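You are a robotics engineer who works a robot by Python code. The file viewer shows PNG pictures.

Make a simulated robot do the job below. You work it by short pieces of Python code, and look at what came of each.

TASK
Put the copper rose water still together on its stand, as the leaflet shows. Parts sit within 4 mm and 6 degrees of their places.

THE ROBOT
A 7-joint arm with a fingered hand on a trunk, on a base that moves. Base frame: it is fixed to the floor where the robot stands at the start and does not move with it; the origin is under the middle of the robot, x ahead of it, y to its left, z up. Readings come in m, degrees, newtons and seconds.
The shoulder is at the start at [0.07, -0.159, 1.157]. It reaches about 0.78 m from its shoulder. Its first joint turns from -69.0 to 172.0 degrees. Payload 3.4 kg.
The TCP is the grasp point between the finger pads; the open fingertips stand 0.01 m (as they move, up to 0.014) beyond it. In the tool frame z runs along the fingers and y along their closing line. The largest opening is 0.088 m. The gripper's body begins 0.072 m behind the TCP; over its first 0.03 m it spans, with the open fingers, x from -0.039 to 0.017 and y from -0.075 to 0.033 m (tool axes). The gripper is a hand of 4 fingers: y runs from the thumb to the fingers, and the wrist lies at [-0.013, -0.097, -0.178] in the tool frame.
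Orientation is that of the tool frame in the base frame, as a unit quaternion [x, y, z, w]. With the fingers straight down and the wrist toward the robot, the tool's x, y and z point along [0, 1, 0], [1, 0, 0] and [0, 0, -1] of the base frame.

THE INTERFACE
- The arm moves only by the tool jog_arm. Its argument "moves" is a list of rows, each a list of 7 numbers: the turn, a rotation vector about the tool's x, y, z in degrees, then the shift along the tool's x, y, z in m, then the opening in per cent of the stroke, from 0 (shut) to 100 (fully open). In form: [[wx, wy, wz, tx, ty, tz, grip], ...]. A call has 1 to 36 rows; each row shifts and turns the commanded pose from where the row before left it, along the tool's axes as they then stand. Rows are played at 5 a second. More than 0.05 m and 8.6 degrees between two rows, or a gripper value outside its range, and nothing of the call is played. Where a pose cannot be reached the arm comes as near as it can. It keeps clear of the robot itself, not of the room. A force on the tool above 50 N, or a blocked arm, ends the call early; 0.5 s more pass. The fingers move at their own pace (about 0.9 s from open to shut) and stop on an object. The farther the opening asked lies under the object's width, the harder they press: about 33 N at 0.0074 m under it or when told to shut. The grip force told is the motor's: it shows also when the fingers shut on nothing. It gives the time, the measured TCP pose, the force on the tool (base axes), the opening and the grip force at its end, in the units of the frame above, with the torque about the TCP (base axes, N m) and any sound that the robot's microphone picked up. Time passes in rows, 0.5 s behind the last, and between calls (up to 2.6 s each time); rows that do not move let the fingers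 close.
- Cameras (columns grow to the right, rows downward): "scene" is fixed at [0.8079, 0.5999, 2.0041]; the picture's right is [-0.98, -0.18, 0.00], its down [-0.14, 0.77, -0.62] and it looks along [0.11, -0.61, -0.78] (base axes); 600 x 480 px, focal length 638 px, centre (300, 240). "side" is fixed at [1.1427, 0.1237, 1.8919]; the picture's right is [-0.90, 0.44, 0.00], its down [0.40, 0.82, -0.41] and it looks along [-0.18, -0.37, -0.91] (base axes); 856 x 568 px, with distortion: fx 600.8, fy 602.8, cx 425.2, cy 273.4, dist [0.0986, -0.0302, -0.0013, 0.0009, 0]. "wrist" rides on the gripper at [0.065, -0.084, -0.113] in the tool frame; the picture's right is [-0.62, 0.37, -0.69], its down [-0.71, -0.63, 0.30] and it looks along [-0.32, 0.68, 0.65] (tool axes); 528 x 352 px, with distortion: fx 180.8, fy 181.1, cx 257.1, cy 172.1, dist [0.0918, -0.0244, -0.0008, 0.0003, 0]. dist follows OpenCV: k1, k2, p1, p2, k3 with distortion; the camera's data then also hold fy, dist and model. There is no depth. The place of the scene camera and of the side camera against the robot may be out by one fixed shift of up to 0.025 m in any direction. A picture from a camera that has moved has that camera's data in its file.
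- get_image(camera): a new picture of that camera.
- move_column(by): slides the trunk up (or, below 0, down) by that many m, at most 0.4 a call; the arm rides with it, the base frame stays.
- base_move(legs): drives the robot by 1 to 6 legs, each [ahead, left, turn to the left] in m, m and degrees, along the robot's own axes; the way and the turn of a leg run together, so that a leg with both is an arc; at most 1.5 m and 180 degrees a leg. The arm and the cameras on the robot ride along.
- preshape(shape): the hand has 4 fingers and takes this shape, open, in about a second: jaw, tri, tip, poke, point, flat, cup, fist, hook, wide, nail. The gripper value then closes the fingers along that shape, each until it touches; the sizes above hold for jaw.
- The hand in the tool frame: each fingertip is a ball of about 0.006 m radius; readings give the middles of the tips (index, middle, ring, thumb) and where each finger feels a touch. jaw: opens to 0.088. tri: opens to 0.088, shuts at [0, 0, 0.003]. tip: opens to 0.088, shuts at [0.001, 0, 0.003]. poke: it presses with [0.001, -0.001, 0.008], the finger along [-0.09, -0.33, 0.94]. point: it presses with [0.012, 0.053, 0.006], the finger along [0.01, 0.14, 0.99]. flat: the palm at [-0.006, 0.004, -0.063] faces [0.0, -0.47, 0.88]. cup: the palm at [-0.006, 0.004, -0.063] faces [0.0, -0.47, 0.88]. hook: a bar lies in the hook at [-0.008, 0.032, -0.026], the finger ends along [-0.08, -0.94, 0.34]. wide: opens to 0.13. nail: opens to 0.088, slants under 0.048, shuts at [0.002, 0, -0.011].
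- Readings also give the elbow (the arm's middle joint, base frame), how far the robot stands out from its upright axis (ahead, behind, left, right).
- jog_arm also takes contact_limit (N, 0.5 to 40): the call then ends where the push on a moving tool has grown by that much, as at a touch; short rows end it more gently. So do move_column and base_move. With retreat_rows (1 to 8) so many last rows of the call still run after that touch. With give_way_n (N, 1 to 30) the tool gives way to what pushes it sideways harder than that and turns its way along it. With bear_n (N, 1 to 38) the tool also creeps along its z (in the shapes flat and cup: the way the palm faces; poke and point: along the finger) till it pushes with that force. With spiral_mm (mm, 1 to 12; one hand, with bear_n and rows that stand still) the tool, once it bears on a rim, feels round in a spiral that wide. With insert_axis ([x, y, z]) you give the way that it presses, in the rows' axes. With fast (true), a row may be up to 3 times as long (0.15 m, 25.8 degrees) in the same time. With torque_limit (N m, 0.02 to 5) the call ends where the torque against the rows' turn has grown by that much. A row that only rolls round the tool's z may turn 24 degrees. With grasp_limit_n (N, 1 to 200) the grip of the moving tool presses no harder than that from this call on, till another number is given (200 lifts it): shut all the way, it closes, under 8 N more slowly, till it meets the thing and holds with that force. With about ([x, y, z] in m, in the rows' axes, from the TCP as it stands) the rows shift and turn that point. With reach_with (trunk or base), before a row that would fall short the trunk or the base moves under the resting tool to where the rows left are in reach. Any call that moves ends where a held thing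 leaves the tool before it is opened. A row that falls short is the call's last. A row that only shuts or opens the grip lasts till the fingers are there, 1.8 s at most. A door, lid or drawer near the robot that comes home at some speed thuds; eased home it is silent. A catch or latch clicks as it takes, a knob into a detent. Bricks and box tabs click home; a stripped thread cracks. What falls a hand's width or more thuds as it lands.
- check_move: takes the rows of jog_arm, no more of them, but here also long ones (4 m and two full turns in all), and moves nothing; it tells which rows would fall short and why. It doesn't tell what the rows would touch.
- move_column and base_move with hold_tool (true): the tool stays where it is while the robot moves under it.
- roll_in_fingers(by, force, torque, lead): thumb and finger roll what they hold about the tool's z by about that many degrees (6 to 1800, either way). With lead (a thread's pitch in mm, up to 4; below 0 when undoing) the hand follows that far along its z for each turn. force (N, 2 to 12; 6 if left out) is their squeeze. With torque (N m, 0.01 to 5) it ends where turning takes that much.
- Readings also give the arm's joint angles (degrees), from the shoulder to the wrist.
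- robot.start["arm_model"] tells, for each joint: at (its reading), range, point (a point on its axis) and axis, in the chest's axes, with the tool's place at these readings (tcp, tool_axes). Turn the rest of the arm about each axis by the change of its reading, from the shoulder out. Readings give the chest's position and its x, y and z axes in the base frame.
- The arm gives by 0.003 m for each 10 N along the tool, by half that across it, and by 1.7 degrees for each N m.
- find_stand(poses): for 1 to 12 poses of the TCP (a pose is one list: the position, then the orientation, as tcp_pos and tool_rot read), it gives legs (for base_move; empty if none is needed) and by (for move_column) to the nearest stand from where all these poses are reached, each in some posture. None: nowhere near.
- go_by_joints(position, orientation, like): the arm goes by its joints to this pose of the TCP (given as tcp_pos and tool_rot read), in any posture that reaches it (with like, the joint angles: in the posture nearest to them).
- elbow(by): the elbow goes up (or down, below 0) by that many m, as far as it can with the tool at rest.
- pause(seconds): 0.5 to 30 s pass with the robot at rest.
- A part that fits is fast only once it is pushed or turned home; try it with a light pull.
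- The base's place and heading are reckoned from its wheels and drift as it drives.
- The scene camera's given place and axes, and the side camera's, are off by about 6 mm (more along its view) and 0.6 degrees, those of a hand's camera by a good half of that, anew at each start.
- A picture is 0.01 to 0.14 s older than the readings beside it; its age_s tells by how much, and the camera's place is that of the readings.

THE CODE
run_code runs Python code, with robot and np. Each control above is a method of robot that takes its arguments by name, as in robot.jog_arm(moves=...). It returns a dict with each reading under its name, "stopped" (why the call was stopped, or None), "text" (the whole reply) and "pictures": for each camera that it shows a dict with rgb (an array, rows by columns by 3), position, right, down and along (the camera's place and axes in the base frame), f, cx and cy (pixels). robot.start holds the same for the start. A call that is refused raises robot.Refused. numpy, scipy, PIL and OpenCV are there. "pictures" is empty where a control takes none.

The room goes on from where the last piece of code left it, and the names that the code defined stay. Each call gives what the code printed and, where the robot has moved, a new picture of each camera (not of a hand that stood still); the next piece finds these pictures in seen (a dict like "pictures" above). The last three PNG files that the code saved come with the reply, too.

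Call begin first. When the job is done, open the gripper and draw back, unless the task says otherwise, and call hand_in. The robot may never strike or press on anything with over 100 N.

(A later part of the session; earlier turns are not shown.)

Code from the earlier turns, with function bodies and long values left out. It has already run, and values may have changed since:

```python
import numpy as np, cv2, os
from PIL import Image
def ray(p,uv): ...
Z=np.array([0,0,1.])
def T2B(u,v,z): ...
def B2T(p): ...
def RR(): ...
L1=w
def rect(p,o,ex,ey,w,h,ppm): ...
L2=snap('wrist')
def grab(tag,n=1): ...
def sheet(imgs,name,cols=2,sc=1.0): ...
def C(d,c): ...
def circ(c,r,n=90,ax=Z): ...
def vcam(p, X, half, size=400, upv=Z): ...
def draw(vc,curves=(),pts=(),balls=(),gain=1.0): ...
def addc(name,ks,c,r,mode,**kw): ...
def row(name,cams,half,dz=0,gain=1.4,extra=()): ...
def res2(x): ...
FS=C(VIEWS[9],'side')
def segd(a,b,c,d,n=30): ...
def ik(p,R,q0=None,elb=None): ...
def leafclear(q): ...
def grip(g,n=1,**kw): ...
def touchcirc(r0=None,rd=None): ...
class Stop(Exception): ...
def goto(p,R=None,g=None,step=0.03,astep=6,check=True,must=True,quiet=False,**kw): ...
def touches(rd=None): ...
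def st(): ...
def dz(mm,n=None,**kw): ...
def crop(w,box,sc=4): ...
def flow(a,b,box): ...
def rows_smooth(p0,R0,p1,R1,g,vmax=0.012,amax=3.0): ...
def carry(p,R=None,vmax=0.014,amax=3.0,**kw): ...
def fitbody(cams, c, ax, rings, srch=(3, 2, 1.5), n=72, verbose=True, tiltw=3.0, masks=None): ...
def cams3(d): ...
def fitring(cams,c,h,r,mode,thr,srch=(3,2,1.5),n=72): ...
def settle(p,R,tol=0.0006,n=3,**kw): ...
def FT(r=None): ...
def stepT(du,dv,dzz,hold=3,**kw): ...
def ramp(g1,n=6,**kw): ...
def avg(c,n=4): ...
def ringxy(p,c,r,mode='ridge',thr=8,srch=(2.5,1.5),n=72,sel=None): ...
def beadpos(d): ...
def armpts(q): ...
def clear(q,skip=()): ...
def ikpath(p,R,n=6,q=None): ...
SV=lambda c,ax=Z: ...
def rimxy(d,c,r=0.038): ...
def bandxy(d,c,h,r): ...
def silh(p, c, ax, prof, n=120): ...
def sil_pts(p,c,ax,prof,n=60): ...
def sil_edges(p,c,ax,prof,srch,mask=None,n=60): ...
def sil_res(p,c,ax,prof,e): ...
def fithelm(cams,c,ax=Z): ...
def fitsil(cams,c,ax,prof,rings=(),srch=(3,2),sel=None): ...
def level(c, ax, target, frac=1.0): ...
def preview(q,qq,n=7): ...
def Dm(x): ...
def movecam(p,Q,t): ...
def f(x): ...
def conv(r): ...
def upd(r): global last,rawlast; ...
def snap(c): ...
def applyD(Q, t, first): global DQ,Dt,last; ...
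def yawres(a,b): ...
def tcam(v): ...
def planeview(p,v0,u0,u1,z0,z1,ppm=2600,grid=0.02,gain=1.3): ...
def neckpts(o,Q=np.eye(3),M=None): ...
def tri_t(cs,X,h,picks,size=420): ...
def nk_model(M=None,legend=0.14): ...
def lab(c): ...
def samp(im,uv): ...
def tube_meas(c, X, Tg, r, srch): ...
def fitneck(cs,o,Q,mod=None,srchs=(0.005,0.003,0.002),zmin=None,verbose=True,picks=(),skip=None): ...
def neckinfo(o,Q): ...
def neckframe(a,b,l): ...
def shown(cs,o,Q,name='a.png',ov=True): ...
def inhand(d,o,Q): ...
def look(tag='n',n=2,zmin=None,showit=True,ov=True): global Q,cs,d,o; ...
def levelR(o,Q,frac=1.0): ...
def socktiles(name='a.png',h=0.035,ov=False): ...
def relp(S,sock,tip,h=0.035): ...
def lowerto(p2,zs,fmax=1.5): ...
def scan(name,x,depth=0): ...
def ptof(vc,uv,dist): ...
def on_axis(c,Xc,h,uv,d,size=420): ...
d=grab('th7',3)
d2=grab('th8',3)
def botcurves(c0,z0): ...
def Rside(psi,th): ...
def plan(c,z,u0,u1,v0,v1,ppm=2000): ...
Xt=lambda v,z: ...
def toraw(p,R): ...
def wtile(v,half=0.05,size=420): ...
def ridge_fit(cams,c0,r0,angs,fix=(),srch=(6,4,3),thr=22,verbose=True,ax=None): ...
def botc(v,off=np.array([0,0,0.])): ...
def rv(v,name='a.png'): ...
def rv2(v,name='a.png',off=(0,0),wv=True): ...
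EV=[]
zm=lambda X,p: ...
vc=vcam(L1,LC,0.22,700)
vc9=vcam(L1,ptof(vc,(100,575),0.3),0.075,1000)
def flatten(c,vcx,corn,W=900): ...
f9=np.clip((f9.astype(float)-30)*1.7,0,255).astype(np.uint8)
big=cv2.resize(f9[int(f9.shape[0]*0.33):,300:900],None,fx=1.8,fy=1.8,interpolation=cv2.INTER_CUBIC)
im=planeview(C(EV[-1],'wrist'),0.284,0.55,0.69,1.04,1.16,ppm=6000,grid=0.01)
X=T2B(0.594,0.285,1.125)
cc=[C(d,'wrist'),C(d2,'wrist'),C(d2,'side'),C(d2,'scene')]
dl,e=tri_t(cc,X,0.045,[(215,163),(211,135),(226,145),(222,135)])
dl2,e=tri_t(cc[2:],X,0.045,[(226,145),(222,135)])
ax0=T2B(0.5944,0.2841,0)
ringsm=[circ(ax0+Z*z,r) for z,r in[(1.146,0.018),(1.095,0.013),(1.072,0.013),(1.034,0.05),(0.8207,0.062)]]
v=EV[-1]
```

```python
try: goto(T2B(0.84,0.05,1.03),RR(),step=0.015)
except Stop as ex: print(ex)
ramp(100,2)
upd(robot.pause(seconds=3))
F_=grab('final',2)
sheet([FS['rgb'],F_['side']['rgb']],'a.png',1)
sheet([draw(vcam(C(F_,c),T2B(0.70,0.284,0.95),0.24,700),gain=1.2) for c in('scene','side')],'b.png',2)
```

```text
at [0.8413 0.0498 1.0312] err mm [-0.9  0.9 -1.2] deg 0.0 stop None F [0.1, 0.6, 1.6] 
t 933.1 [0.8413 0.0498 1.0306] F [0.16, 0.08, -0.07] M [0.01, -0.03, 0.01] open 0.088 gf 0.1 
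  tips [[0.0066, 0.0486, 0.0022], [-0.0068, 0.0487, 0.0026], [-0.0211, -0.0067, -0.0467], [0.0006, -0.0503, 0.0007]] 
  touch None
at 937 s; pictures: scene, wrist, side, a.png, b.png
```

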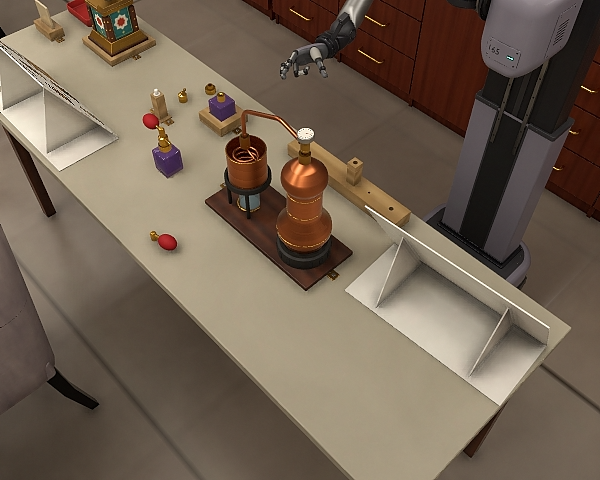

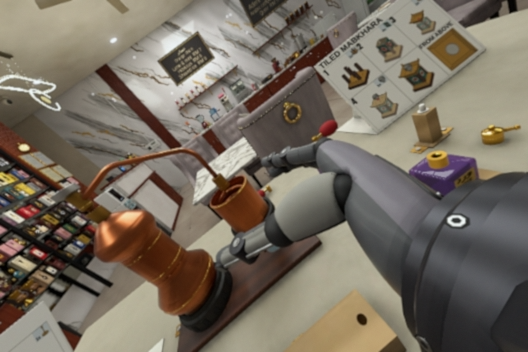

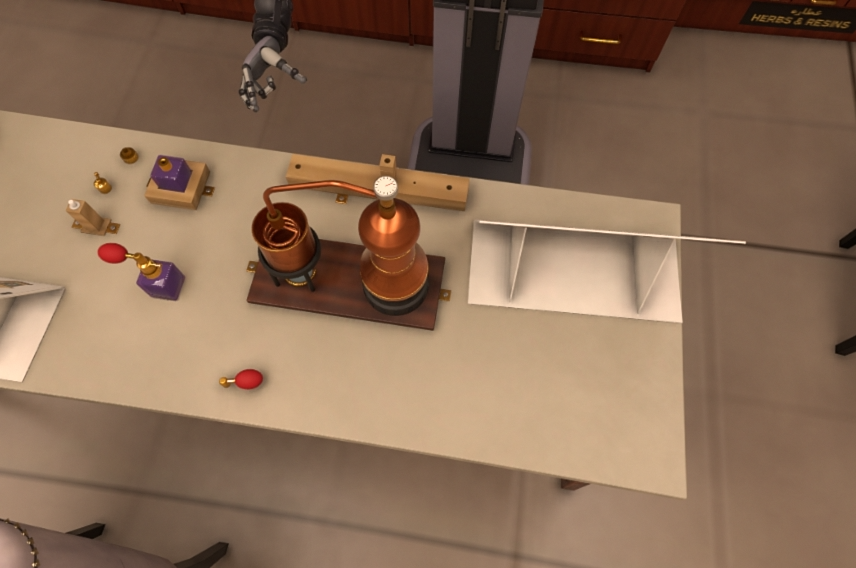

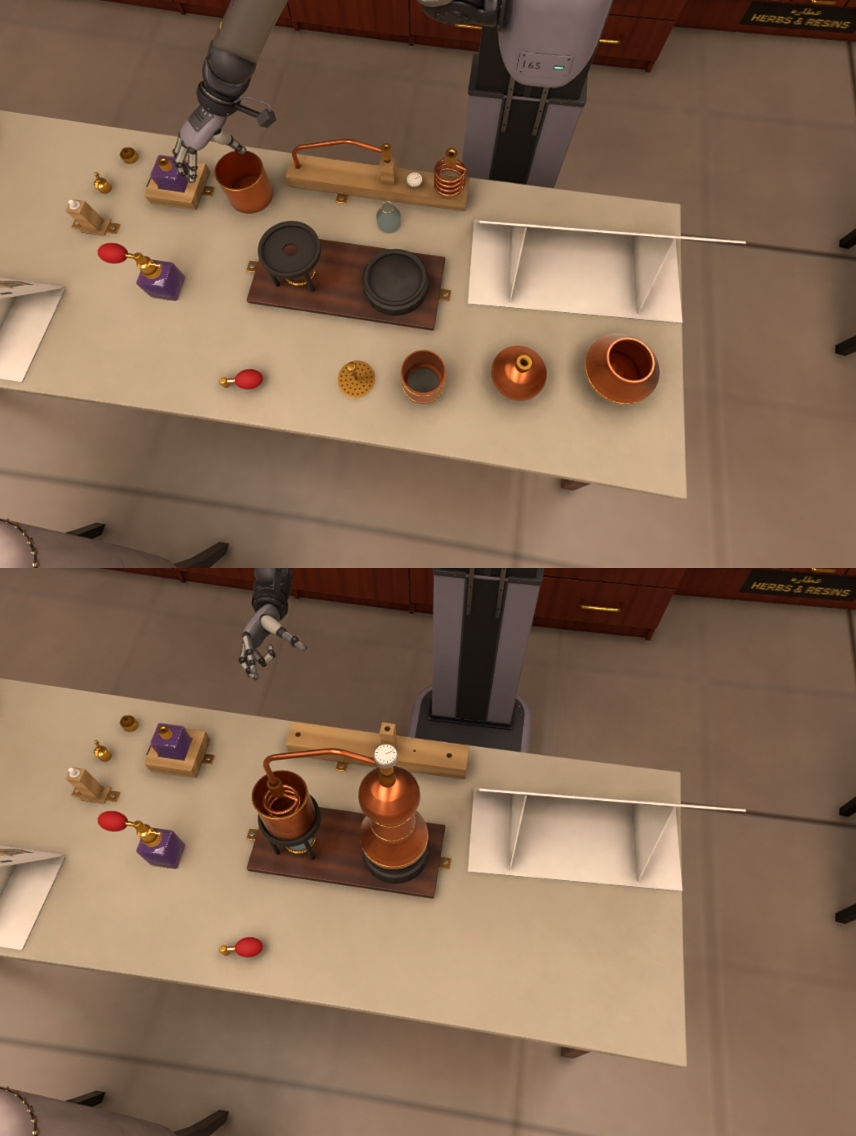

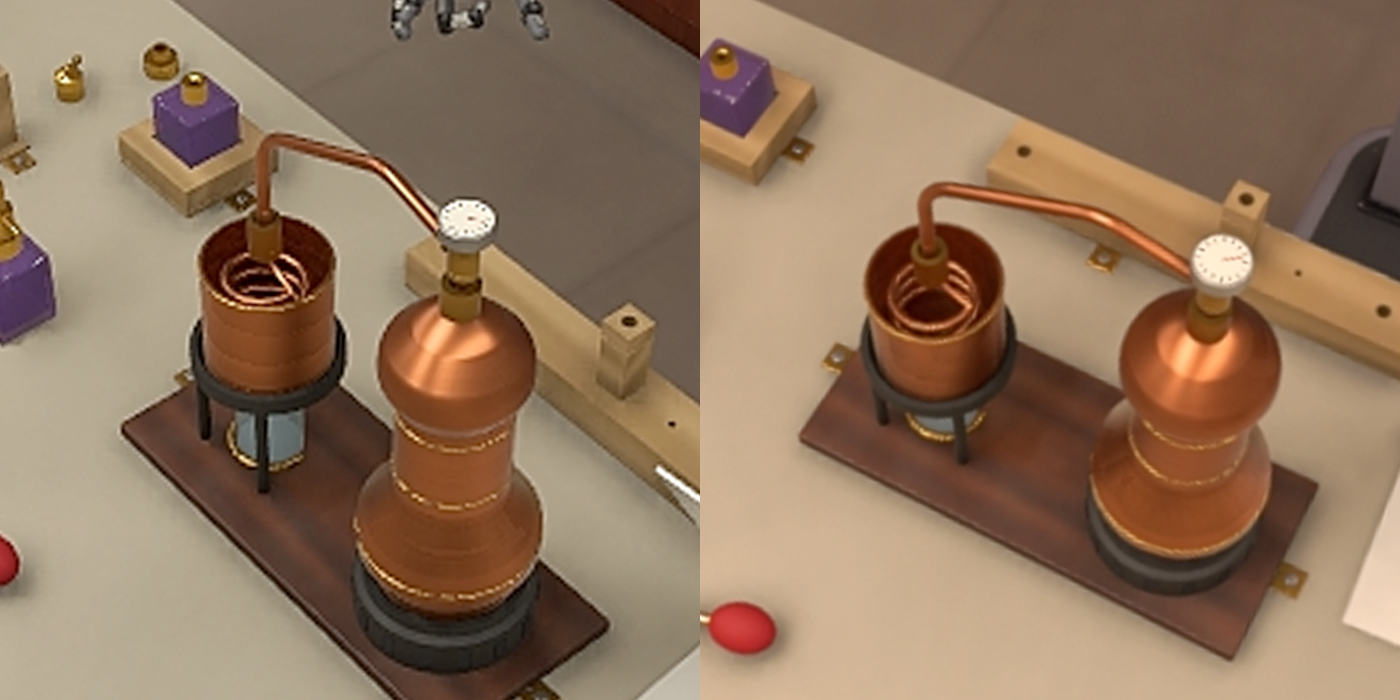

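Request:
hand_in()

```text
Handed in.
```

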